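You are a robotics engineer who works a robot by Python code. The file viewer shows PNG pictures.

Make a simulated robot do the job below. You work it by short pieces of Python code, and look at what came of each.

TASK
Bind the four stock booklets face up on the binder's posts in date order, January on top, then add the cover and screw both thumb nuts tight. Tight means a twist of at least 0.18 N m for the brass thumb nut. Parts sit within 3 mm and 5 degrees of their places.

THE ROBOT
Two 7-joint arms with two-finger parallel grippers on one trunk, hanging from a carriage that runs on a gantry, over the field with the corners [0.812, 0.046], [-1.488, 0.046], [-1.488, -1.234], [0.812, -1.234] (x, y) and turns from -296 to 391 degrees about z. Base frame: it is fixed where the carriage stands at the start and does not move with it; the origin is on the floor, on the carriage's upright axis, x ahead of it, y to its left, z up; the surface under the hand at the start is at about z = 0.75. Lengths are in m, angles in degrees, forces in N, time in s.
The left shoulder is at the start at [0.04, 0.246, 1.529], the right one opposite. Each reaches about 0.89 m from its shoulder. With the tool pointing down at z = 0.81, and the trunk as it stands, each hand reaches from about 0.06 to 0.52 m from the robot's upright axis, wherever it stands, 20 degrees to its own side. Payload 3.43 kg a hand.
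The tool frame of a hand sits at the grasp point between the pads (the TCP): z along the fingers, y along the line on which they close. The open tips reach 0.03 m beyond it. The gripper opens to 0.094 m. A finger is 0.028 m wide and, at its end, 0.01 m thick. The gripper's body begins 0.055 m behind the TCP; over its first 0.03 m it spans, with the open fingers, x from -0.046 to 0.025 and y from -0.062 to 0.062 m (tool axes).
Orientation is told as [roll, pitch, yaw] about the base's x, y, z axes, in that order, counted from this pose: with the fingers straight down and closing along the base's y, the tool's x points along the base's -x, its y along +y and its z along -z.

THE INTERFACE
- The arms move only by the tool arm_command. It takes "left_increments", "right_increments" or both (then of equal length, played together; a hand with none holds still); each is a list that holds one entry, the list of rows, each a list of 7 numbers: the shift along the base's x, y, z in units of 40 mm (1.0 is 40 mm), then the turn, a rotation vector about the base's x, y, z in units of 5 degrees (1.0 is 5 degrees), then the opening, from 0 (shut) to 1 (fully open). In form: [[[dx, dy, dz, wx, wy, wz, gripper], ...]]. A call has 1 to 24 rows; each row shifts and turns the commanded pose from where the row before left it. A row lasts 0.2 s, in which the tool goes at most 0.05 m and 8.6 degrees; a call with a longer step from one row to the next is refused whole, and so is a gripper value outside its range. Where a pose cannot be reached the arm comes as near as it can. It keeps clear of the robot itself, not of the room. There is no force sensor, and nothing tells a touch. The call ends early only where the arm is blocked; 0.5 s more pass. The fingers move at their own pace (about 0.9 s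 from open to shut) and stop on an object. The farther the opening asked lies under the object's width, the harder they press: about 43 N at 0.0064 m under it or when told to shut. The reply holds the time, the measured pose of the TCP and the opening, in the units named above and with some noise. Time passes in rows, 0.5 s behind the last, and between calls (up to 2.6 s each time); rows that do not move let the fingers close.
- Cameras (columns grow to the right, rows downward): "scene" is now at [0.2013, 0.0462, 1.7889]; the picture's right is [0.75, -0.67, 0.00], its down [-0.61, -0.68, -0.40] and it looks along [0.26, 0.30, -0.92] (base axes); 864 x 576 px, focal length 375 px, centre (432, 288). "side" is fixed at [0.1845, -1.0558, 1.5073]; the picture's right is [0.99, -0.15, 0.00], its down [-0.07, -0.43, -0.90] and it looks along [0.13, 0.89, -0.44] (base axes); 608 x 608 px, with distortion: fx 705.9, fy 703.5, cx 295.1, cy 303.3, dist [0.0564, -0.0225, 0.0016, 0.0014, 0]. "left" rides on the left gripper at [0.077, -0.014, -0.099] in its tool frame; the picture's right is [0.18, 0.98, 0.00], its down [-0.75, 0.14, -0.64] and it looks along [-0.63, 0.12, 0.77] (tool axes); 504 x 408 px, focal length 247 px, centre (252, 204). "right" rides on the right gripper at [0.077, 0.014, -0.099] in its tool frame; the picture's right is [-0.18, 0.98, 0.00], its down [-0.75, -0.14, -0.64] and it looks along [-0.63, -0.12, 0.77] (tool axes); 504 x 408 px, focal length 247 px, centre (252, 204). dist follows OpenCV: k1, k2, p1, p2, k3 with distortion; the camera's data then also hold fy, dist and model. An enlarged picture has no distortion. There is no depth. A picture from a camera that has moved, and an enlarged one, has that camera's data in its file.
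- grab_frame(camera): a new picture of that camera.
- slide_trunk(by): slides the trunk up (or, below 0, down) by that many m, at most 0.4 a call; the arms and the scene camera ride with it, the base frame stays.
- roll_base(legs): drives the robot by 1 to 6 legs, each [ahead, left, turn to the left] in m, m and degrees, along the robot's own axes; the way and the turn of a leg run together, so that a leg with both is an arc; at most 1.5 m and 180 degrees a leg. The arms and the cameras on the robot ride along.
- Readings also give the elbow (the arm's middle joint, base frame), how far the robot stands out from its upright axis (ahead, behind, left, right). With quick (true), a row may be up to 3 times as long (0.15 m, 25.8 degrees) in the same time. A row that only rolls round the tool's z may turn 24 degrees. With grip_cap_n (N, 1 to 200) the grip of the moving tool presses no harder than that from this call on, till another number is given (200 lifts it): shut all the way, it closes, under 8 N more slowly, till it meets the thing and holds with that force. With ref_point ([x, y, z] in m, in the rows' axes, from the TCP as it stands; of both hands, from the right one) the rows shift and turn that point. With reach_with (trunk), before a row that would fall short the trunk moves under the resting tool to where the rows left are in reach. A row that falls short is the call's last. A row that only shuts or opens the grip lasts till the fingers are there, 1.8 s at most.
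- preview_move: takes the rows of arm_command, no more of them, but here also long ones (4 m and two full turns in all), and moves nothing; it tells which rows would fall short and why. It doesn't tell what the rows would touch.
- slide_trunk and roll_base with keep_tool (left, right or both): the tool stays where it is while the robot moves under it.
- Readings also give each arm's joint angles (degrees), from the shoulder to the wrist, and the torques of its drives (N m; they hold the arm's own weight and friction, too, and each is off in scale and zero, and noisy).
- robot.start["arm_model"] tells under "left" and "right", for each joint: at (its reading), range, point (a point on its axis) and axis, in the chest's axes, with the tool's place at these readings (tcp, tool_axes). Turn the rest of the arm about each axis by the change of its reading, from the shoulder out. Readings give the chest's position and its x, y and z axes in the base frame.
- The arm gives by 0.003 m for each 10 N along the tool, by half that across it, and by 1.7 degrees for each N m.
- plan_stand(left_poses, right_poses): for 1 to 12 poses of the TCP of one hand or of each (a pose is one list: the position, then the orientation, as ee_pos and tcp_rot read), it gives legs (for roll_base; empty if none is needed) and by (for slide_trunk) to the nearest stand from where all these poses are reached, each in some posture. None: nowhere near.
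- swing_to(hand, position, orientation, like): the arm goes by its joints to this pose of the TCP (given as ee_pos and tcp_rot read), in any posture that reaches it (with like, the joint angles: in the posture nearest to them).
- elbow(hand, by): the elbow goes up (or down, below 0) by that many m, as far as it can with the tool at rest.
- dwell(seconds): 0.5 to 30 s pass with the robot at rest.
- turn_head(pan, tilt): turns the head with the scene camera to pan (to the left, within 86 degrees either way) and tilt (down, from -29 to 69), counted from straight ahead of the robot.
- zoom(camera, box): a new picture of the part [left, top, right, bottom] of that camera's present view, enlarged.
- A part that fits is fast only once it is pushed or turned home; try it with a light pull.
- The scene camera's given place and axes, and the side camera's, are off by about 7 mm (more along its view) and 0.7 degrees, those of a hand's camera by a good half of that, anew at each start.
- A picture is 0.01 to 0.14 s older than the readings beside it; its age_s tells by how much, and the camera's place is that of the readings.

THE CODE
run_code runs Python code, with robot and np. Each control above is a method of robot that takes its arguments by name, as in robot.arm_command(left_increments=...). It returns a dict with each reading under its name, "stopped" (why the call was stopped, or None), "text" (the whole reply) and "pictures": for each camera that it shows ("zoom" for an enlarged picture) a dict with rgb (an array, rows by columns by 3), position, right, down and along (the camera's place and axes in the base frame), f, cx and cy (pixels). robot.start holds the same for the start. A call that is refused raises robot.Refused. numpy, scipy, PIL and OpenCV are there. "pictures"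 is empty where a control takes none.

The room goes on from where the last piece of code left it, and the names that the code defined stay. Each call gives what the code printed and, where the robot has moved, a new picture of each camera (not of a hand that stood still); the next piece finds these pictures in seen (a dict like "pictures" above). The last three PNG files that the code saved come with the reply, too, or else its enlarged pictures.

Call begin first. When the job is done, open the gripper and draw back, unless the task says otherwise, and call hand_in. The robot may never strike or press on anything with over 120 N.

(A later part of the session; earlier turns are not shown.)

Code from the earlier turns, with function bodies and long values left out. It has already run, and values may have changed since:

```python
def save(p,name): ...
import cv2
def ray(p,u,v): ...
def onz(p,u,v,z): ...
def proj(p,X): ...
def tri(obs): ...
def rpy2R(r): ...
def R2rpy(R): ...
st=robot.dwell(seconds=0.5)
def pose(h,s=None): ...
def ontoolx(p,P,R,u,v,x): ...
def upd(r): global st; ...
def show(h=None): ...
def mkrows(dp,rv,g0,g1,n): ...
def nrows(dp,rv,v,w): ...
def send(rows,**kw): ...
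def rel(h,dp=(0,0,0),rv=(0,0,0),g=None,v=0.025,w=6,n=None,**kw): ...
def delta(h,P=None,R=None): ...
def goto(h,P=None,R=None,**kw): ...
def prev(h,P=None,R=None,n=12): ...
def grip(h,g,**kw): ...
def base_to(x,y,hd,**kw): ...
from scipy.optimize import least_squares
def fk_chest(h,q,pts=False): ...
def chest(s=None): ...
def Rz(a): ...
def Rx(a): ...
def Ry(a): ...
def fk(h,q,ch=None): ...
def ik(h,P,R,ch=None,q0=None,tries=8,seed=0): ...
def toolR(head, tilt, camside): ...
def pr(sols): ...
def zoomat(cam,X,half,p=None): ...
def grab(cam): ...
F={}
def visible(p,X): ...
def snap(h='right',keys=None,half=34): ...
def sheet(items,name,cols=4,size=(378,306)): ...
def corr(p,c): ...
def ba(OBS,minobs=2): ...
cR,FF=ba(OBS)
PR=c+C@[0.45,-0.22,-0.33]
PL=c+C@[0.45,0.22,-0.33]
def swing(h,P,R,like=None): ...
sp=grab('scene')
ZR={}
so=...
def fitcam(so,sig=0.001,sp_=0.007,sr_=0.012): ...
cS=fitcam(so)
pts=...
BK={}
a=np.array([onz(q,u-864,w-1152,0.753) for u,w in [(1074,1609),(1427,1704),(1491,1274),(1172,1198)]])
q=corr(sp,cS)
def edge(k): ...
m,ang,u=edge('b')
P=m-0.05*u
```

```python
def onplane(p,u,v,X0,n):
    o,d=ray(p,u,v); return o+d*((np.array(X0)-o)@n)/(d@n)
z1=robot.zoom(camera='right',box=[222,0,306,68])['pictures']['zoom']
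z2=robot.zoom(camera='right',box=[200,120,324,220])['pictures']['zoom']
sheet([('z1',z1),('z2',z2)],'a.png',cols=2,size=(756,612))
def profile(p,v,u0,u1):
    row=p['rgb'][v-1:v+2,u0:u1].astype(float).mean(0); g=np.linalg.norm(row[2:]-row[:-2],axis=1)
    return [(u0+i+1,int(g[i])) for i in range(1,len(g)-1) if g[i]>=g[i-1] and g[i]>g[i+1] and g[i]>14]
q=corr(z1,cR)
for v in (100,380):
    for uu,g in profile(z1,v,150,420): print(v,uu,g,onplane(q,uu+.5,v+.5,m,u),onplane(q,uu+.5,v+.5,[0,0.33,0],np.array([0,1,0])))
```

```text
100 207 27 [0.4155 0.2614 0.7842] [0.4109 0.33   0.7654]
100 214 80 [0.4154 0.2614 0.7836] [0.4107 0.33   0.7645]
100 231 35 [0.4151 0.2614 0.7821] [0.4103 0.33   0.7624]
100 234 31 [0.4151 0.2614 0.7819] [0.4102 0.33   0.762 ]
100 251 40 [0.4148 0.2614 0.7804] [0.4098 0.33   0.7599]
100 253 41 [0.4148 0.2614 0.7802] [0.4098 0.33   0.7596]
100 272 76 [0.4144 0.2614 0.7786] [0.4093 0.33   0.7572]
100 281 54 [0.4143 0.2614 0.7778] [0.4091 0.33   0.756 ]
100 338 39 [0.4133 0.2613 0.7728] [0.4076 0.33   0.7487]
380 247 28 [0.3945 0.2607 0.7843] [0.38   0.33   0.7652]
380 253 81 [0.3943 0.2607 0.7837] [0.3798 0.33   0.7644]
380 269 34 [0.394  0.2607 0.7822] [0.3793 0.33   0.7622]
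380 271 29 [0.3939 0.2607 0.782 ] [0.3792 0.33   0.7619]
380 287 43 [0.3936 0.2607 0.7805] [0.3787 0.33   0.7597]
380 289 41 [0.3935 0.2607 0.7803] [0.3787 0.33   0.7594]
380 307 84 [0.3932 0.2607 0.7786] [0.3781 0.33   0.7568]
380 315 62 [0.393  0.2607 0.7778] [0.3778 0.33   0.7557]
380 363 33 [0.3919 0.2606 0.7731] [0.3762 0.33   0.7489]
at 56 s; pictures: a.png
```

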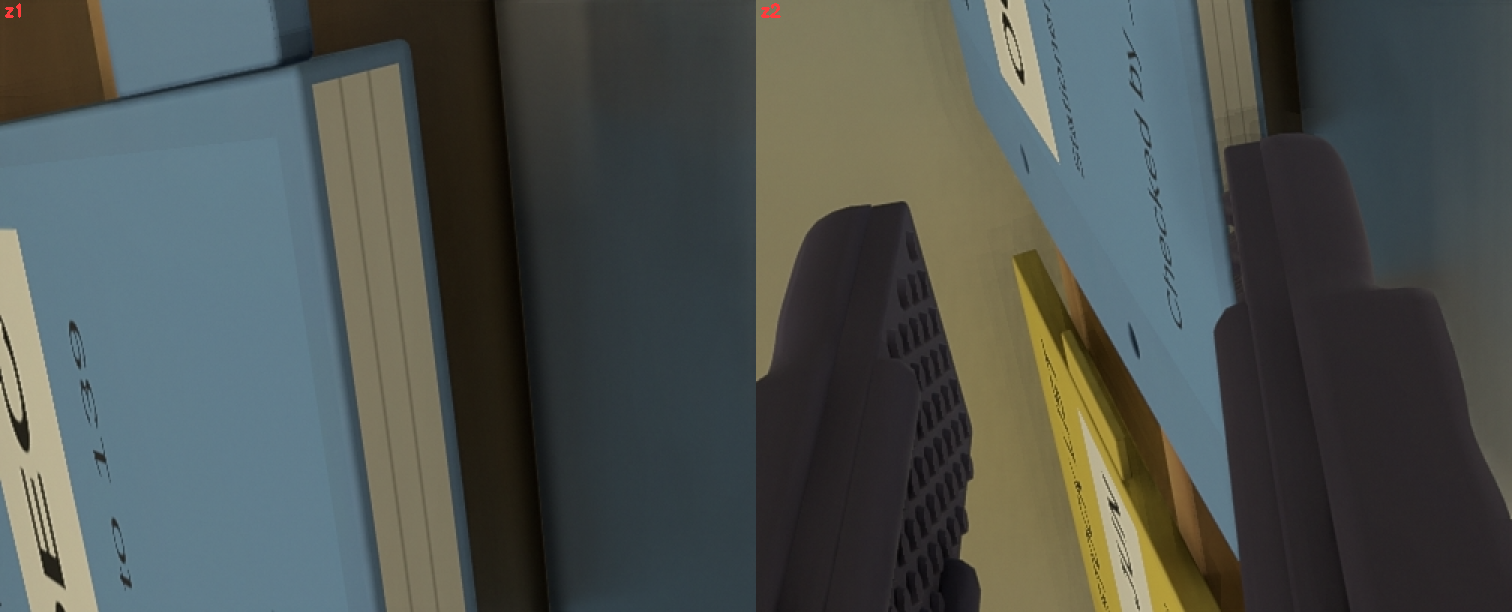

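```python
P=m-0.045*u; P[2]=0.7865
goto('right',P,toolR(ang,16,-1),v=0.012); show('right')
P=m-0.002*u; P[2]=0.7865
goto('right',P,toolR(ang,16,-1),v=0.010); show('right'); print(st['right_joint torques'])
save(robot.zoom(camera='right',box=[140,40,360,220])['pictures']['zoom'],'a.png')
save(zoomat('side',[0.35,0.1,0.78],60),'b.png')
```

```text
right [0.3469, 0.2137, 0.7871] [-73.7, -0.1, -178.0] op 0.0284 q [-6.3, 25.3, -38.2, 94.6, 32.3, -11.9, -67.1] elb [0.5193, -0.2579, 0.955]
right [0.3455, 0.2586, 0.7852] [-74.3, 0.0, -178.0] op 0.0284 q [-0.1, 22.6, -37.6, 87.9, 29.1, -11.6, -65.7] elb [0.5015, -0.2271, 0.9494]
[8.8, 2.56, 3.12, 6.75, 1.04, 0.68, -0.04]
at 59 s; pictures: scene, right, side, a.png, b.png
```

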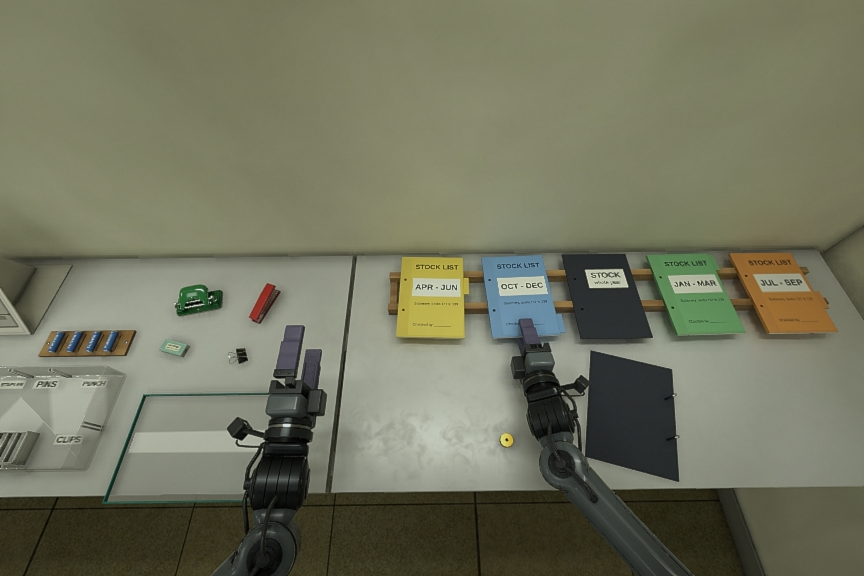

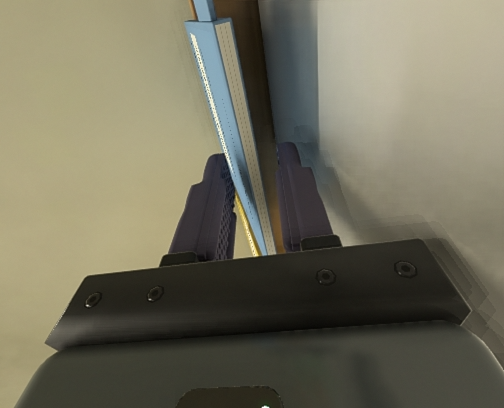

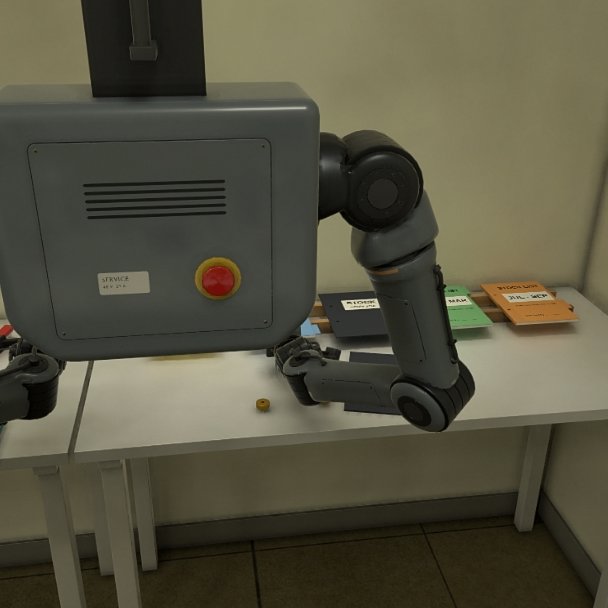

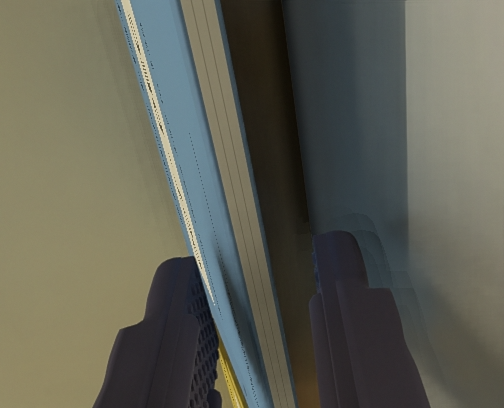

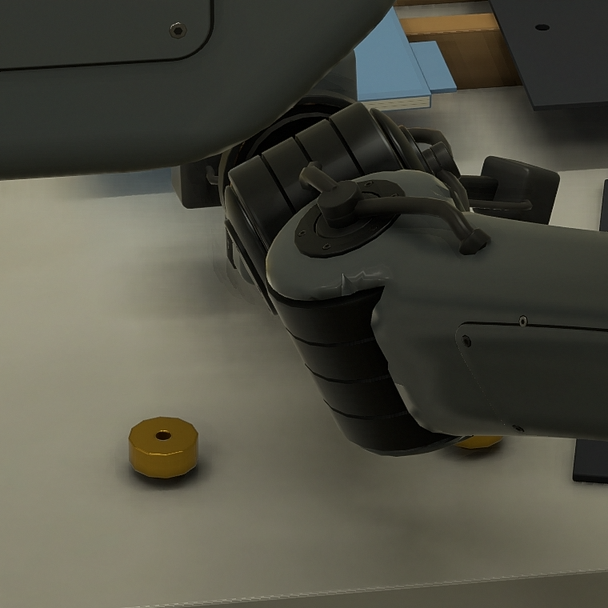

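```python
P=m+0.001*u; P[2]=0.807
goto('right',P,toolR(ang,8,-1),v=0.005); show('right')
grip('right',0.012/0.094); grip('right',0.0,grip_cap_n=40); show('right')
save(robot.zoom(camera='right',box=[140,40,360,220])['pictures']['zoom'],'a.png')
rel('right',[0,-0.015,0.05],v=0.012); show('right')
```

```text
right [0.3456, 0.2568, 0.8071] [-81.6, 0.2, -178.1] op 0.0285 q [-0.7, 22.3, -38.1, 87.8, 32.9, -4.3, -66.5] elb [0.5008, -0.2279, 0.9503]
right [0.3458, 0.2568, 0.8074] [-81.8, -0.1, -178.1] op 0.0065 q [-0.7, 22.2, -38.0, 87.7, 33.0, -4.0, -66.3] elb [0.5006, -0.2269, 0.9501]
right [0.3458, 0.243, 0.8578] [-81.8, 0.2, -178.1] op 0.0066 q [-3.7, 25.9, -37.4, 99.9, 34.0, -11.3, -70.0] elb [0.5192, -0.246, 0.9591]
at 64 s; pictures: scene, right, side, a.png
```

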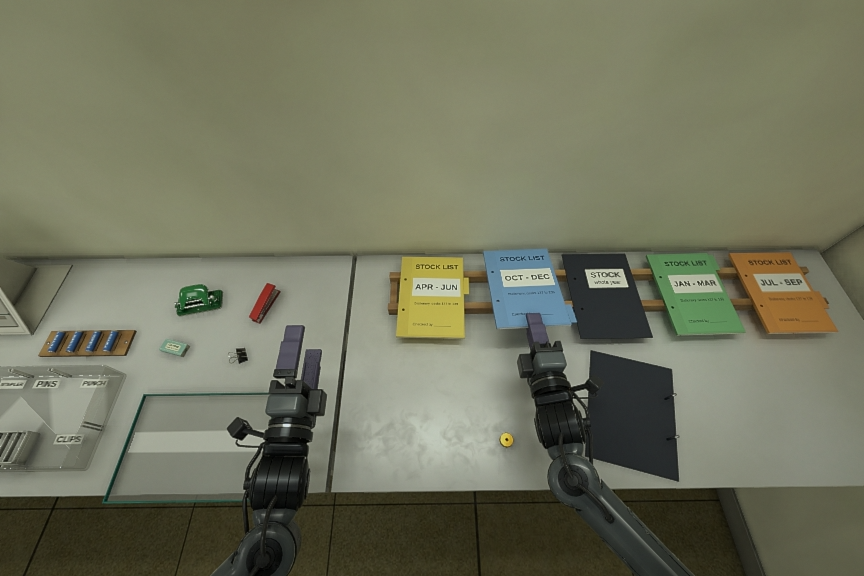

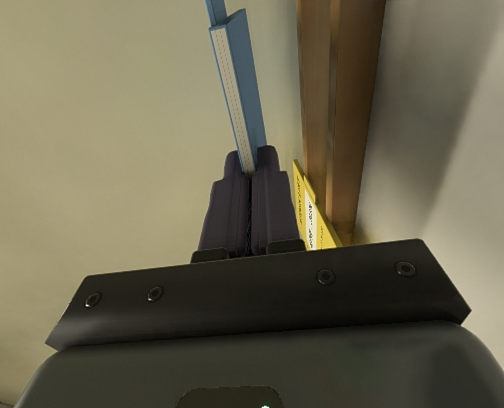

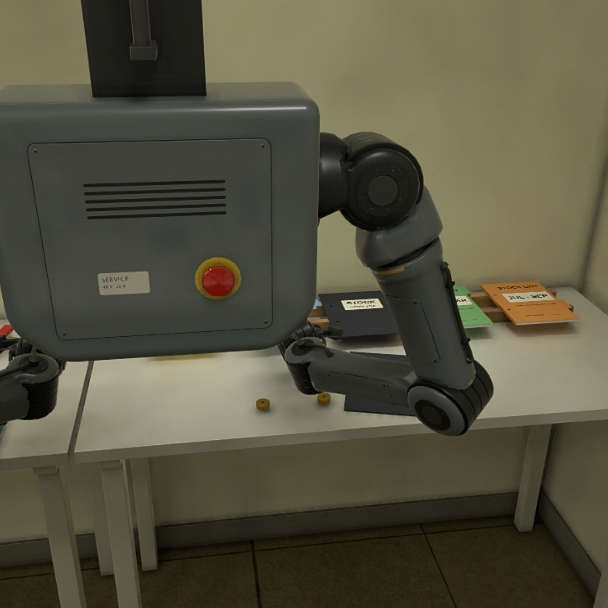

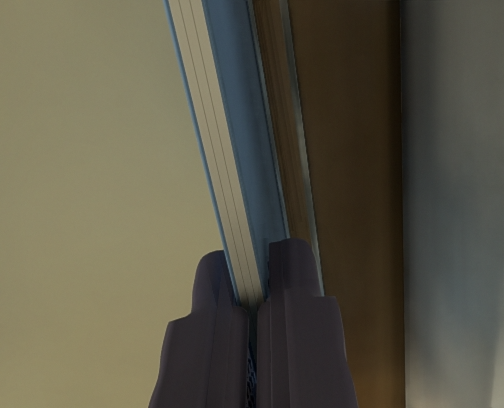

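```python
c,C=chest()
goto('right',c+C@[0.48,-0.22,0]*[1,1,0]+[0,0,0.95-c[2]],toolR(90,0,-1),v=0.02)
base_to(0.50,-0.42,90); show()
HR=np.array([0.615,-0.02,0.95])
prev('left',[0.29,-0.04,0.95],toolR(0,0,1),n=16)
prev('right',HR,toolR(180,0,-1),n=16);
```

```text
left [0.275, 0.0306, 0.9399] [90.1, 0.0, 0.0] op 0.0939 q [-16.5, 33.1, -37.2, 119.8, 45.5, -7.1, -77.1] elb [0.0754, -0.4351, 0.979]
right [0.7153, 0.0592, 0.9491] [-89.9, -0.2, -179.8] op 0.0066 q [-12.7, 32.2, -35.4, 118.3, 41.7, -10.5, -75.7] elb [0.9067, -0.4233, 0.9758]
base [0.4945, -0.4192, 89.4] chest [0.4912, -0.4195, 1.2702] t 68.0
every row is in reach
every row is in reach
at 68 s; pictures: scene, right, left, side
```

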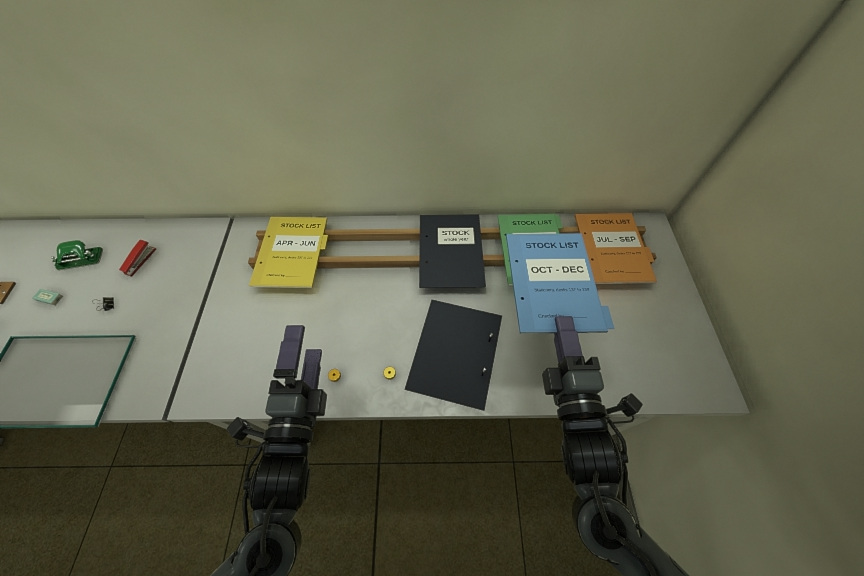

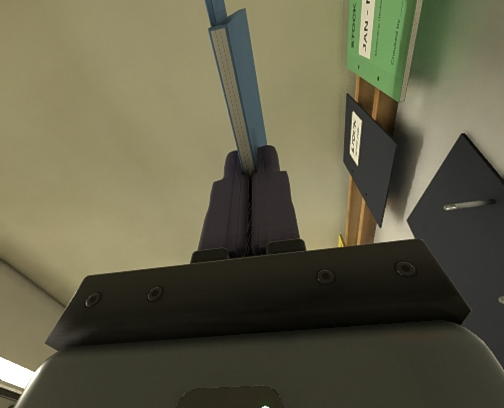

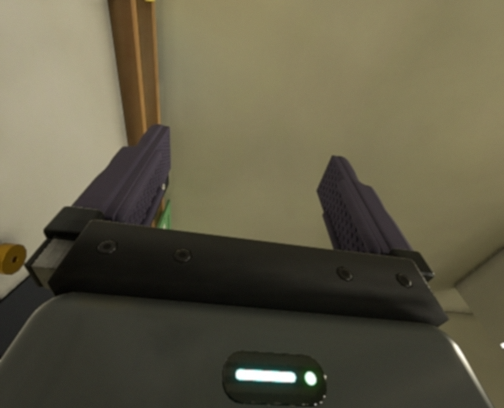

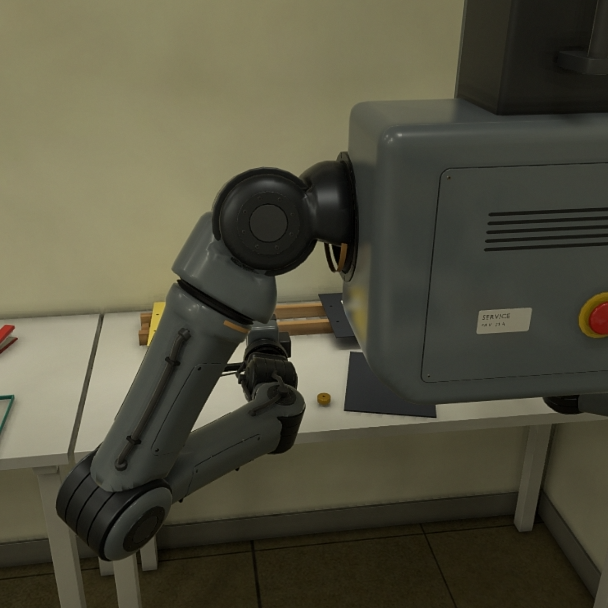

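```python
HR=np.array([0.59,-0.02,0.95])
goto('left',[0.30,-0.044,0.95],toolR(0,0,1),g=0.03/0.094)
goto('right',[0.64,0.02,0.95],toolR(135,0,-1),w=5); show('right')
goto('right',HR,toolR(180,0,-1),w=5); show()
save(zoomat('scene',[0.45,-0.02,0.95],90),'a.png')
save(robot.zoom(camera='left',box=[140,20,360,200])['pictures']['zoom'],'b.png')
```

```text
right [0.6388, 0.0208, 0.9504] [-89.9, 0.1, -134.9] op 0.0066 q [-4.6, 53.9, -38.6, 117.3, 8.4, 10.5, -52.8] elb [1.0011, -0.3752, 1.05]
left [0.2996, -0.0428, 0.9499] [90.1, -0.1, -89.7] op 0.03 q [17.3, 65.7, -49.1, 102.4, -27.5, 55.2, -57.4] elb [-0.054, -0.3092, 1.1202]
right [0.5907, -0.0211, 0.9517] [-89.8, 0.1, -90.0] op 0.0066 q [23.7, 53.3, -52.4, 102.8, -30.1, 42.5, -56.1] elb [0.995, -0.2753, 1.0762]
base [0.4948, -0.4193, 89.4] chest [0.4912, -0.4195, 1.2702] t 76.7
at 77 s; pictures: scene, right, left, side, a.png, b.png
```

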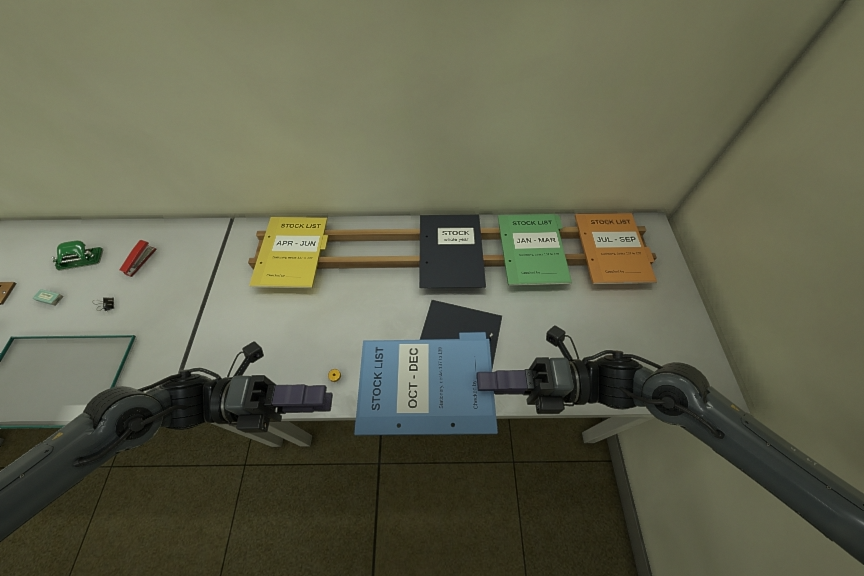

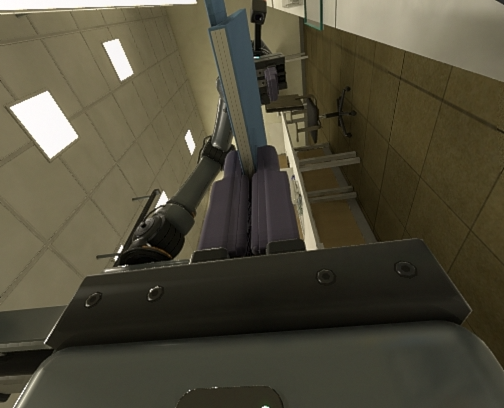

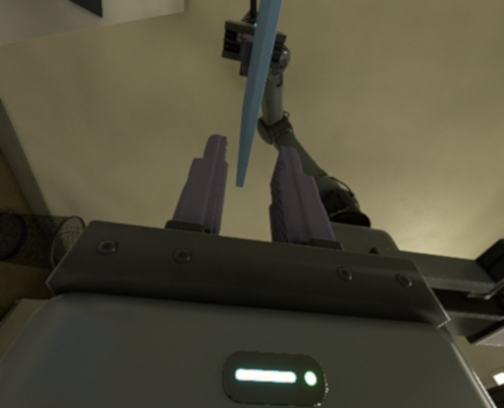

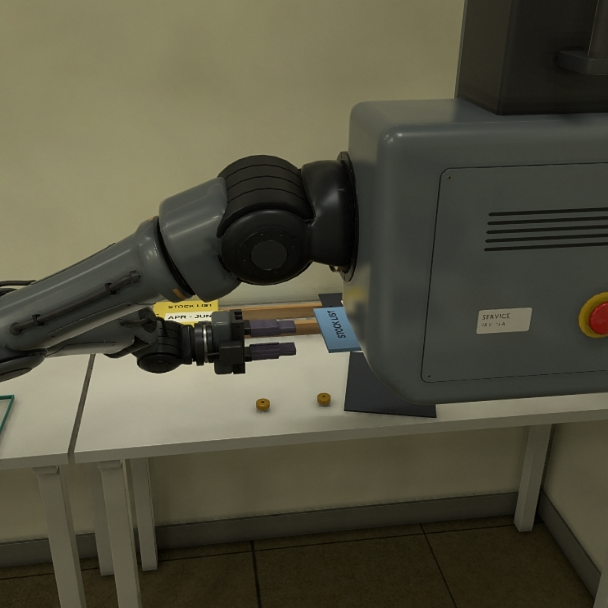

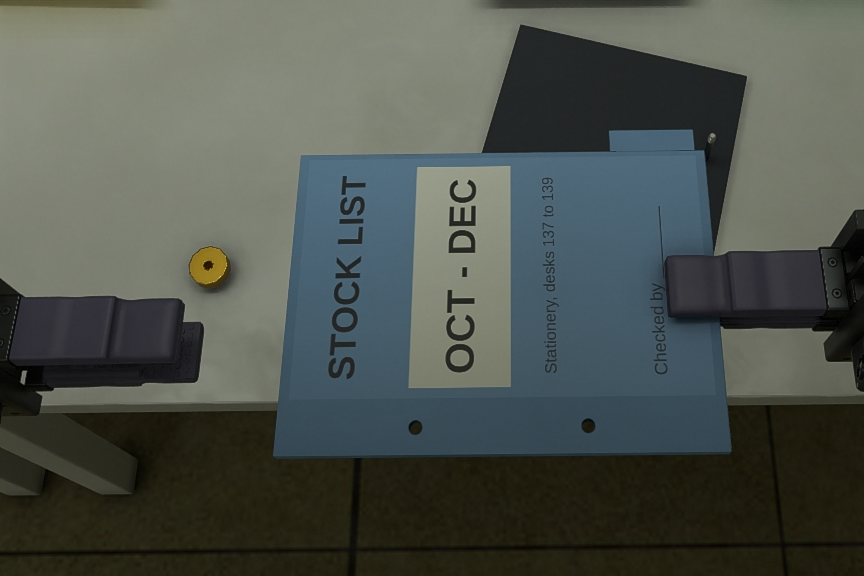

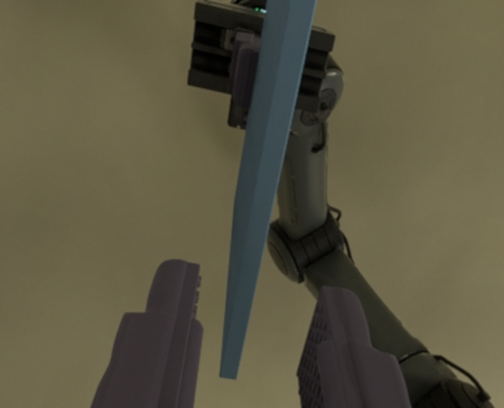

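```python
zs=zoomat('scene',[0.45,-0.02,0.95],90); q=corr(zs,cS)
a=np.array([onz(q,u+.5,v+.5,0.9545) for u,v in [(731,452),(704,150),(301,155),(274,456),(588,425),(415,427)]]); print(a,np.linalg.norm(a[0]-a[3]),np.linalg.norm(a[0]-a[1]))
print('R fingertip',onz(q,666,286,0.9515+0.012),'L tip',onz(q,183,330,0.95+0.024))
zl=robot.zoom(camera='left',box=[140,20,360,200])['pictures']['zoom']
P,R=pose('left')
for uv in [(220,378),(236,379),(276,120),(296,100)]: 
    X=onplane(zl,*uv,a[3],np.array([1.,0,0])); print(uv,X,R.T@(X-P))
for uv in [(199,264),(320,287)]: print(ontoolx(zl,P,R,*uv,0.012))
```

```text
[[ 0.5843 -0.0962  0.9545]
 [ 0.5852  0.0522  0.9545]
 [ 0.3754  0.0528  0.9545]
 [ 0.3747 -0.095   0.9545]
 [ 0.5193 -0.0834  0.9545]
 [ 0.4391 -0.0832  0.9545]] 0.20959343225614677 0.14841363117243697
R fingertip [ 0.5589 -0.0213  0.9635] L tip [ 0.3308 -0.0417  0.974 ]
(220, 378) [ 0.3747 -0.0928  0.9431] [-0.0503 -0.007   0.0749]
(236, 379) [ 0.3747 -0.0921  0.9492] [-0.0497 -0.0009  0.0749]
(276, 120) [ 0.3747 -0.0011  0.9455] [ 0.0414 -0.0045  0.0754]
(296, 100) [0.3747 0.0049 0.9499] [ 0.0473 -0.0001  0.0754]
[ 0.012  -0.0198  0.0379]
[0.012  0.0127 0.0369]
at 77 s; pictures: 130_zoom.png, 131_zoom.png
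```

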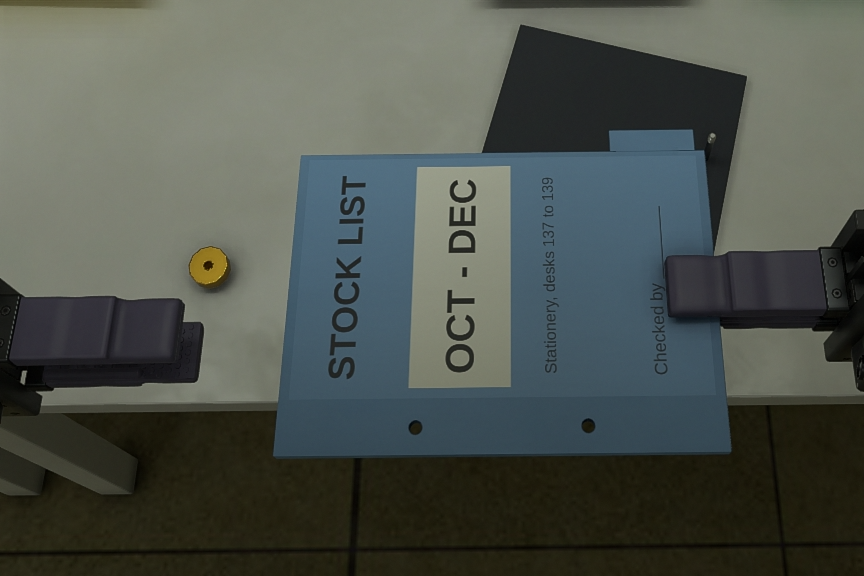

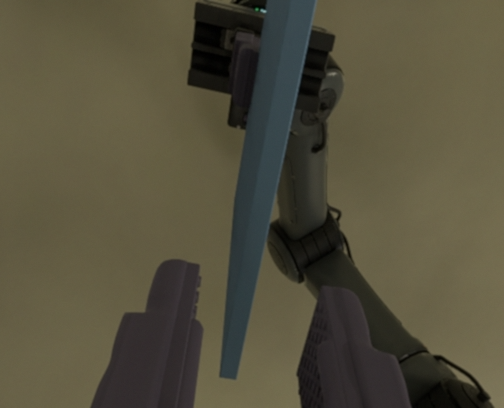

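```python
rel('left',[0.0712,-0.002,0],v=0.012); show('left')
save(robot.zoom(camera='left',box=[190,90,314,190])['pictures']['zoom'],'b.png')
grip('left',0.012/0.094); grip('left',0.0,grip_cap_n=40); show('left')
assert 0.004<st['left_opening']<0.009
grip('right',0.03/0.094); rel('right',[0.05,0,0],v=0.012); show()
zs=zoomat('scene',[0.47,-0.02,0.95],80); save(zs,'a.png')
```

```text
left [0.3714, -0.0444, 0.9512] [90.1, 0.0, -89.8] op 0.03 q [18.6, 58.6, -50.4, 106.3, -27.3, 44.8, -56.2] elb [-0.0316, -0.2965, 1.0891]
left [0.371, -0.0446, 0.9517] [90.2, -0.1, -89.8] op 0.0061 q [18.5, 58.7, -50.3, 106.4, -27.2, 44.8, -56.2] elb [-0.0316, -0.293, 1.0927]
left [0.3717, -0.0448, 0.9513] [89.7, -0.3, -89.8] op 0.0061 q [18.6, 58.8, -50.4, 106.5, -27.4, 44.5, -56.0] elb [-0.0316, -0.293, 1.0927]
right [0.6404, -0.0214, 0.9498] [-89.8, 0.0, -90.1] op 0.0306 q [22.8, 58.4, -51.2, 101.0, -30.6, 49.3, -56.9] elb [1.0145, -0.2865, 1.0959]
base [0.4949, -0.4194, 89.4] chest [0.4914, -0.4195, 1.2702] t 82.8
at 83 s; pictures: scene, right, left, side, b.png, a.png
```

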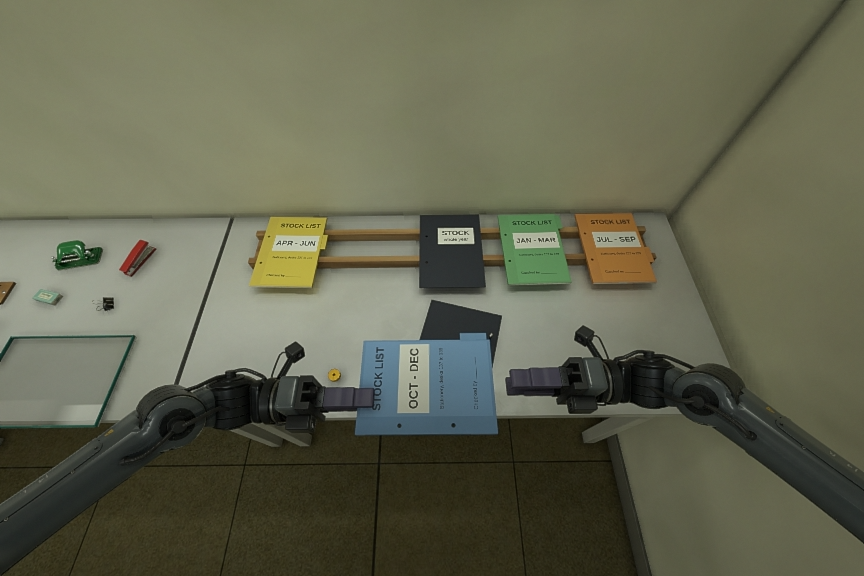

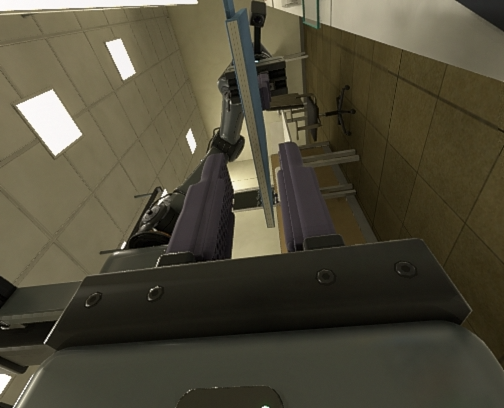

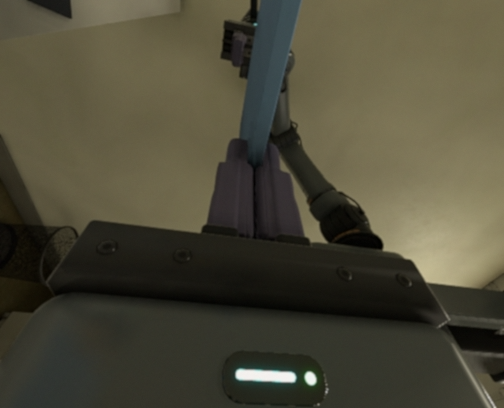

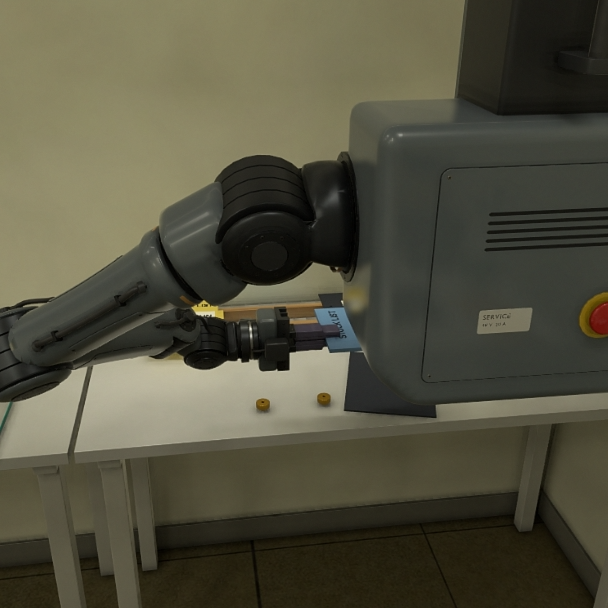

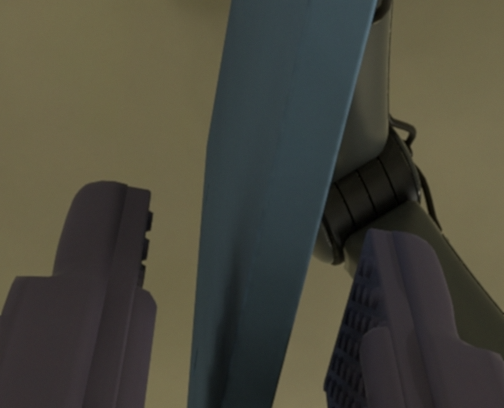

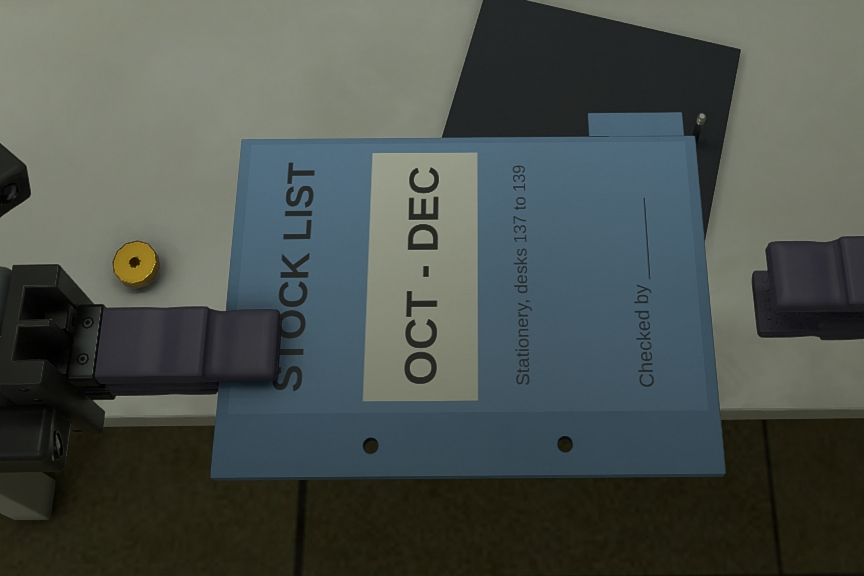

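```python
q=corr(zs,cS); P,R=pose('left')
hs=[onz(q,u+.5,v+.5,0.9535) for u,v in [(370.5,445.5),(565,444)]]
print(np.linalg.norm(hs[0]-hs[1]))
HT=[R.T@(h-P) for h in hs]; print(HT)
pa=np.degrees(np.arctan2(*(F['p2']-F['p1'])[1::-1])); pm=(F['p1']+F['p2'])/2
eu=np.array([np.cos(np.radians(pa)),np.sin(np.radians(pa)),0]); ev=np.array([eu[1],-eu[0],0]); print(pa,pm,eu,ev)
def hover_pose(HT,zbot,off=np.zeros(3),th=0.0065):
    d=HT[1]-HT[0]; da=np.degrees(np.arctan2(d[0],d[2]))
    R=toolR(pa-da,0,1); hm=(HT[0]+HT[1])/2
    P=pm+off-R@hm; P[2]=zbot+th/2
    return P,R
Ph,Rh=hover_pose(HT,0.83,-0.025*ev); print(Ph,R2rpy(Rh))
RV=rpy2R([0,0,pa+90]); camV=pm+0.02*ev+[0,0,0.19]; PV=camV-RV@[0.077,0.014,-0.099]; print(PV)
pr(ik('right',PV,RV)); pr(ik('left',Ph,Rh))
goto('right',[0.72,0.02,0.97],toolR(165,30,-1)); show('right')
prev('right',PV+[0.1,0,0.05],RV)
prev('left',[0.45,-0.02,0.90],Rh)
```

```text
0.08027262228087659
[array([-0.0387,  0.0024,  0.0684]), array([-0.0395,  0.0028,  0.1487])]
74.45751269300992 [0.6071 0.0894 0.7928] [0.268  0.9634 0.    ] [ 0.9634 -0.268   0.    ]
[0.5172 0.0014 0.8332] [ 90.       0.     -14.9549]
[0.556  0.1182 0.8838]
    [  92.    9. -117.   74.  -65.    9.   82.] marg 19 elbow [ 0.7648 -0.0416  1.2664]
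    [  28.   -5.  -27.   82.   23. -110.  -70.] marg 5 elbow [ 0.6924 -0.2003  0.9854]
    [ -4.  10. -61.  89.  47.   7. -80.] marg 33 elbow [ 0.212  -0.3866  0.9316]
    [-12.   5. -48.  91.  34.  12. -89.] marg 28 elbow [ 0.2405 -0.4312  0.9341]
right [0.7198, 0.0201, 0.9712] [-60.4, -0.1, -105.0] op 0.0306 q [28.2, 72.6, -45.5, 112.3, -38.1, 23.3, -42.6] elb [1.0553, -0.3023, 1.171]
every row is in reach
every row is in reach
at 84 s; pictures: scene, right, side
```

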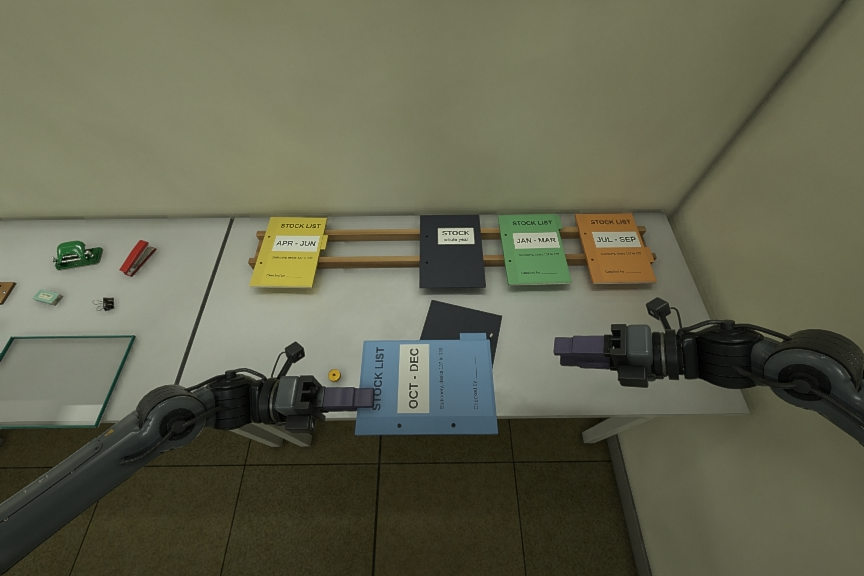

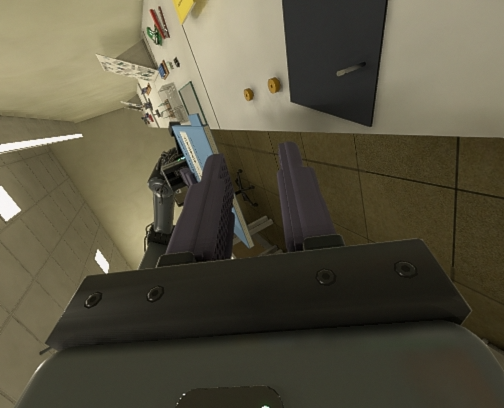

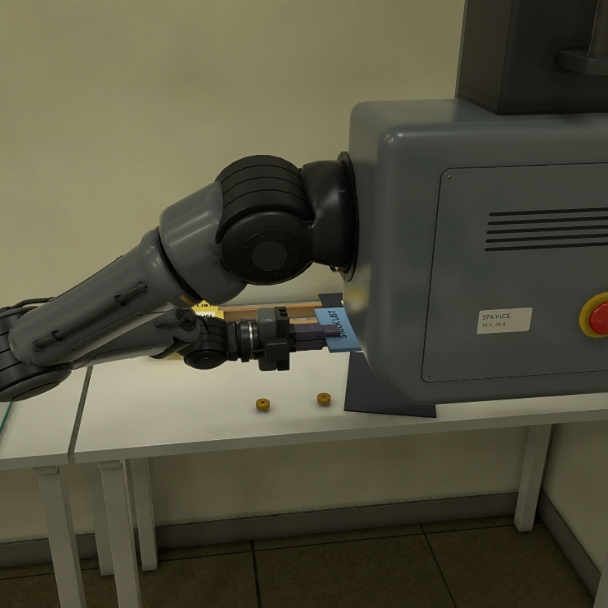

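```python
def viewR(yaw,lean):
    # tool down with given yaw; lean>0 turns the fingers toward the camera's side (camera looks more steeply down)
    return rpy2R([0,0,yaw])@Ry(lean)
q0=st['right_joint angles']
for yaw in (-15,-40,-60,-105,-150):
    for lean in (15,30):
        Rv=viewR(yaw,lean); cam=pm+[0,0,0.20]; Pv=cam-Rv@[0.077,0.014,-0.099]
        s=ik('right',Pv,Rv,q0=q0,tries=3)
        print(yaw,lean,Pv,'along',Rv@[-0.63,-0.12,0.77]); pr(s[:2])
```

```text
-15 15 [0.6506 0.0633 0.8773] along [ 0.3642 -0.2218 -0.9068]
    [  83.   41. -105.  100.  -57.   -4. -109.] marg 27 elbow [ 0.9381 -0.109   1.228 ]
-15 30 [0.6201 0.0715 0.8686] along [ 0.1241 -0.1575 -0.9818]
    [  70.   46.  -92.   99.  -48.   -3. -119.] marg 36 elbow [ 0.9591 -0.1393  1.1784]
-40 15 [0.6355 0.0474 0.8773] along [ 0.2364 -0.355  -0.9068]
    [  81.   41. -103.  106.  -59.  -15.  -79.] marg 25 elbow [ 0.9368 -0.1095  1.2193]
-40 30 [0.6113 0.0677 0.8686] along [ 0.0459 -0.1952 -0.9818]
    [ 61.  46. -84. 107. -48. -23. -96.] marg 36 elbow [ 0.962  -0.1557  1.1485]
-60 15 [0.6194 0.0402 0.8773] along [ 0.1007 -0.4144 -0.9068]
    [  83.   36. -106.  108.  -60.  -21.  -53.] marg 24 elbow [ 0.9151 -0.0937  1.2262]
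-60 30 [0.6036 0.0676 0.8686] along [-0.0236 -0.1991 -0.9818]
    [ 60.  43. -84. 109. -51. -38. -74.] marg 33 elbow [ 0.9458 -0.1468  1.137 ]
-105 15 [0.581  0.046  0.8773] along [-0.2218 -0.3642 -0.9068]
    [  93.   17. -118.  102.  -65.  -18.    9.] marg 19 elbow [ 0.8129 -0.0488  1.2702]
-105 30 [0.5892 0.0765 0.8686] along [-0.1575 -0.1241 -0.9818]
    [ 17.  15. -36. 105. -33. -91. -96.] marg 24 elbow [ 0.8098 -0.2585  0.9609]
    [  86.   17. -114.  101.  -70.  -39.    9.] marg 14 elbow [ 0.8131 -0.0511  1.2317]
-150 15 [0.5579 0.0772 0.8773] along [-0.4144 -0.1007 -0.9068]
    [  96.    2. -124.   84.  -68.   -0.   52.] marg 16 elbow [ 0.7254 -0.0409  1.2856]
    [  24.    3.  -40.   92.    8. -111.  -91.] marg 4 elbow [ 0.7372 -0.2189  0.9708]
-150 30 [0.5852 0.093  0.8686] along [-0.1991  0.0236 -0.9818]
    [  94.   -6. -131.   79.  -75.   -5.   56.] marg 9 elbow [ 0.6822 -0.0449  1.275 ]
    [  31.   10.  -52.   90.    2. -110.  -79.] marg 5 elbow [ 0.7741 -0.1913  0.9899]
at 84 s; pictures: none, as the robot has not moved
```

```python
RV=viewR(-15.5,18); camV=pm+[0,0,0.20]; PV=camV-RV@[0.077,0.014,-0.099]; print(PV)
goto('right',[0.70,0.07,0.97],toolR(165,45,-1)); show('right')
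goto('left',[0.42,-0.02,0.90],Rh,w=5); show('left')
Ph,Rh=hover_pose(HT,0.815,-0.025*ev)
goto('left',Ph,Rh,v=0.02); show('left')
prev('right',PV+[0,0,0.05],RV)
goto('right',PV+[0,0,0.05],RV); show('right')
goto('right',PV,RV,g=1.0); show('right')
save(robot.zoom(camera='right',box=[120,30,320,190])['pictures']['zoom'],'a.png')
```

```text
[0.6445 0.0646 0.8749]
right [0.6989, 0.0714, 0.9687] [-44.7, 0.0, -104.9] op 0.0306 q [46.0, 59.2, -50.1, 104.9, -60.9, 8.4, -40.0] elb [1.0217, -0.2325, 1.1491]
left [0.4194, -0.0221, 0.8982] [89.8, 0.4, -15.1] op 0.0061 q [-17.8, 23.5, -47.4, 114.0, 37.0, 2.8, -85.9] elb [0.1322, -0.4566, 0.9599]
left [0.5166, 0.0007, 0.8191] [90.2, 0.0, -15.0] op 0.0061 q [-10.0, 5.8, -50.9, 87.3, 37.3, 13.4, -85.3] elb [0.2364, -0.4187, 0.9316]
every row is in reach
right [0.6445, 0.0623, 0.9246] [0.0, 18.0, -15.3] op 0.0306 q [71.1, 43.8, -80.2, 102.6, -72.4, -8.0, -110.8] elb [0.9536, -0.1295, 1.1879]
right [0.6448, 0.0636, 0.8749] [-0.3, 17.8, -15.4] op 0.0938 q [66.7, 42.2, -82.6, 97.7, -67.1, -10.6, -115.8] elb [0.9455, -0.1315, 1.1652]
at 95 s; pictures: scene, right, left, side, a.png
```

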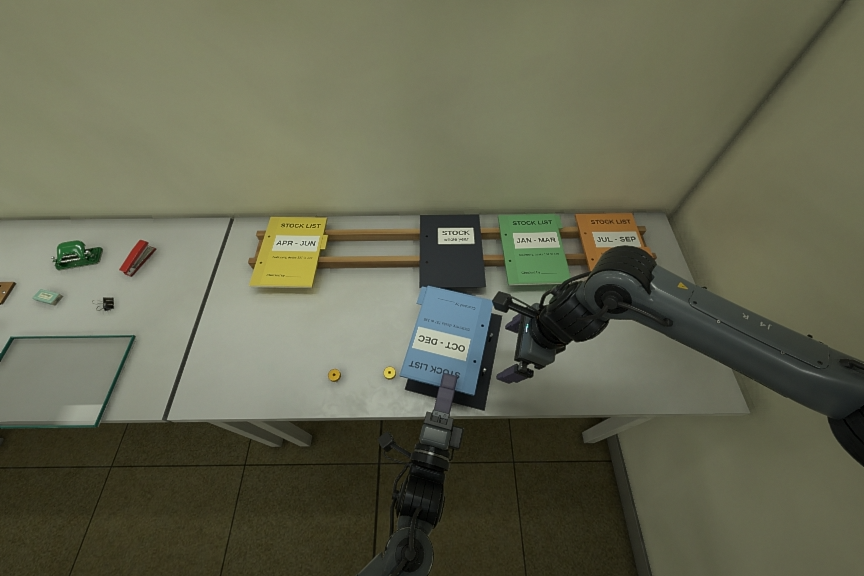

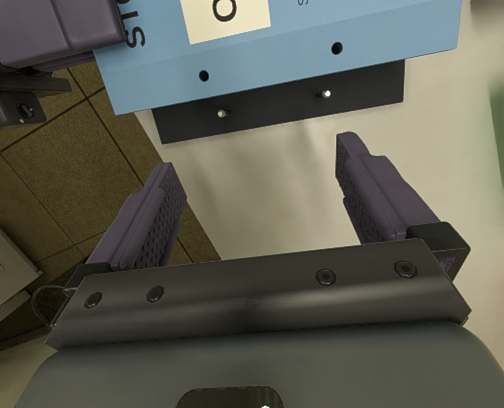

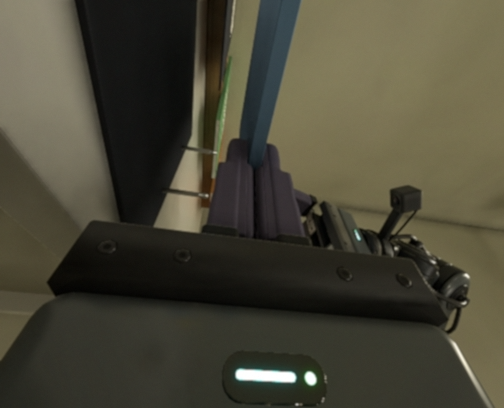

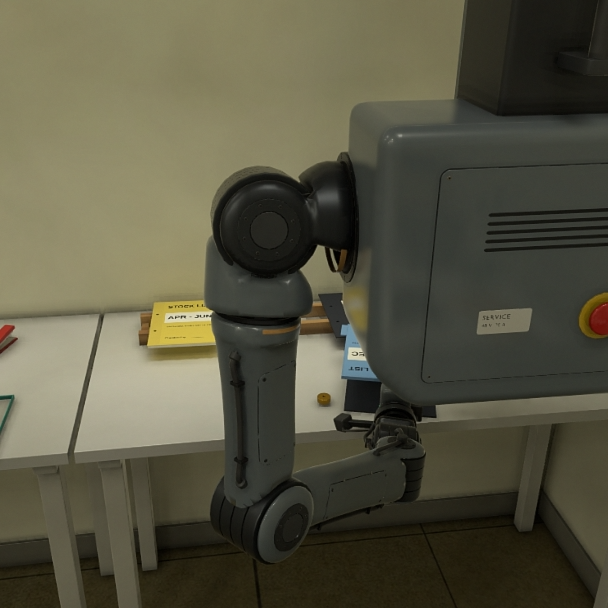

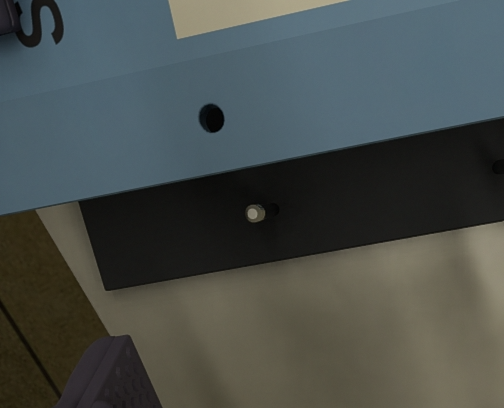

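```python
from scipy.ndimage import map_coordinates, gaussian_filter
def zpix(cam,u,v,half=34):
    hw=half*504/408
    return robot.zoom(camera=cam,box=[float(u-hw),float(v-half),float(u+hw),float(v+half)])['pictures']['zoom']
def fit_rim(z,c0,r0,thr=None,iters=3):
    """outer rim of a blob on a plain surround; c0 in array coordinates"""
    im=gaussian_filter(z['rgb'].astype(float),(0.8,0.8,0)); c=np.array(c0,float); e=None
    for it in range(iters):
        pts=[]
        for t in np.linspace(0,2*np.pi,72,endpoint=False):
            rs=np.arange(r0*1.65,r0*0.3,-0.25); d=np.array([np.cos(t),np.sin(t)])
            xy=c+rs[:,None]*d
            pr_=np.stack([map_coordinates(im[...,k],[xy[:,1],xy[:,0]],order=1,mode='nearest') for k in range(3)],1)
            bg=np.median(pr_[:10],0); dev=np.linalg.norm(pr_-bg,axis=1)
            th=thr or max(7,0.16*np.linalg.norm(bg))
            i=np.argmax(dev>th)
            if dev[i]>th:
                pk=dev[i:i+10].max(); j=np.argmax(dev>max(pk/2,th*0.7)); pts.append(xy[j])
        pts=np.array(pts,np.float32)
        if len(pts)<12: return None,None
        keep=np.ones(len(pts),bool)
        for _ in range(4):
            e=cv2.fitEllipse(pts[keep]); a=np.radians(e[2]); dd=pts-e[0]
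            rr=np.hypot((dd@[np.cos(a),np.sin(a)])/(e[1][0]/2),(dd@[-np.sin(a),np.cos(a)])/(e[1][1]/2))
            keep=np.abs(rr-1)<max(0.03,2.5*np.median(np.abs(rr-1)))
        c=np.array(e[0])
    return c,e
def darkest(z,r,win=110):
    g=z['rgb'].astype(float).mean(2); s=gaussian_filter(g,r*0.6)-gaussian_filter(g,r*1.5)
    H,W=g.shape; m=np.full_like(s,1e9); m[H//2-win:H//2+win,W//2-win:W//2+win]=s[H//2-win:H//2+win,W//2-win:W//2+win]
    v,u=np.unravel_index(np.argmin(m),m.shape); return np.array([u,v],float)
def crop(z,c,r=50,marks=(),ell=None,s=4):
    x0,y0=int(c[0])-r,int(c[1])-r
    a=cv2.warpAffine(z['rgb'],np.array([[s,0,-x0*s+(s-1)/2],[0,s,-y0*s+(s-1)/2]],float),(2*r*s,2*r*s),flags=cv2.INTER_CUBIC)
    T=lambda p:(int(round((p[0]-x0)*s+(s-1)/2)),int(round((p[1]-y0)*s+(s-1)/2)))
    if ell is not None: cv2.ellipse(a,(T(ell[0]),(ell[1][0]*s,ell[1][1]*s),ell[2]),(0,255,0),1)
    for m_,col in marks: cv2.drawMarker(a,T(m_),col,cv2.MARKER_CROSS,14,1)
    return a
def pair(zs,cs,cam=None,L=0.08):
    qs=[corr(z,cR) for z in zs]; rs=[ray(q,c[0]+.5,c[1]+.5) for q,c in zip(qs,cs)]
    o=rs[0][0]; a=[d/-d[2] for _,d in rs]; h=L/np.linalg.norm(a[0]-a[1])
    return [o+h*x for x in a]
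zp=[zpix('right',221,114),zpix('right',326,93)]; zh=[zpix('right',204,76),zpix('right',337,48)]
ch_=[fit_rim(z,darkest(z,30),32) for z in zh]
print(ch_)
sheet([('p1',crop(zp[0],(252,204))),('p2',crop(zp[1],(252,204)))]+[('h',crop(z,c,marks=[(c,(255,0,0))],ell=e)) for z,(c,e) in zip(zh,ch_)],'a.png',size=(400,400))
H3=pair(zh,[c for c,e in ch_]); print(H3,[max(e[1])/z['f']*((h-z['position'])@z['along']) for z,(c,e),h in zip(zh,ch_,H3)])
```

```text
[(array([250.9256, 202.9187]), ((250.92556762695312, 202.9186553955078), (61.1755256652832, 72.2281265258789), 163.93865966796875)), (array([251.6209, 204.7498]), ((251.62086486816406, 204.749755859375), (67.01758575439453, 82.06100463867188), 22.375736236572266))]
[array([0.5745, 0.0595, 0.8215]), array([0.5959, 0.1365, 0.8215])] [np.float64(0.007434953514113813), np.float64(0.007912400617070086)]
at 95 s; pictures: a.png
```

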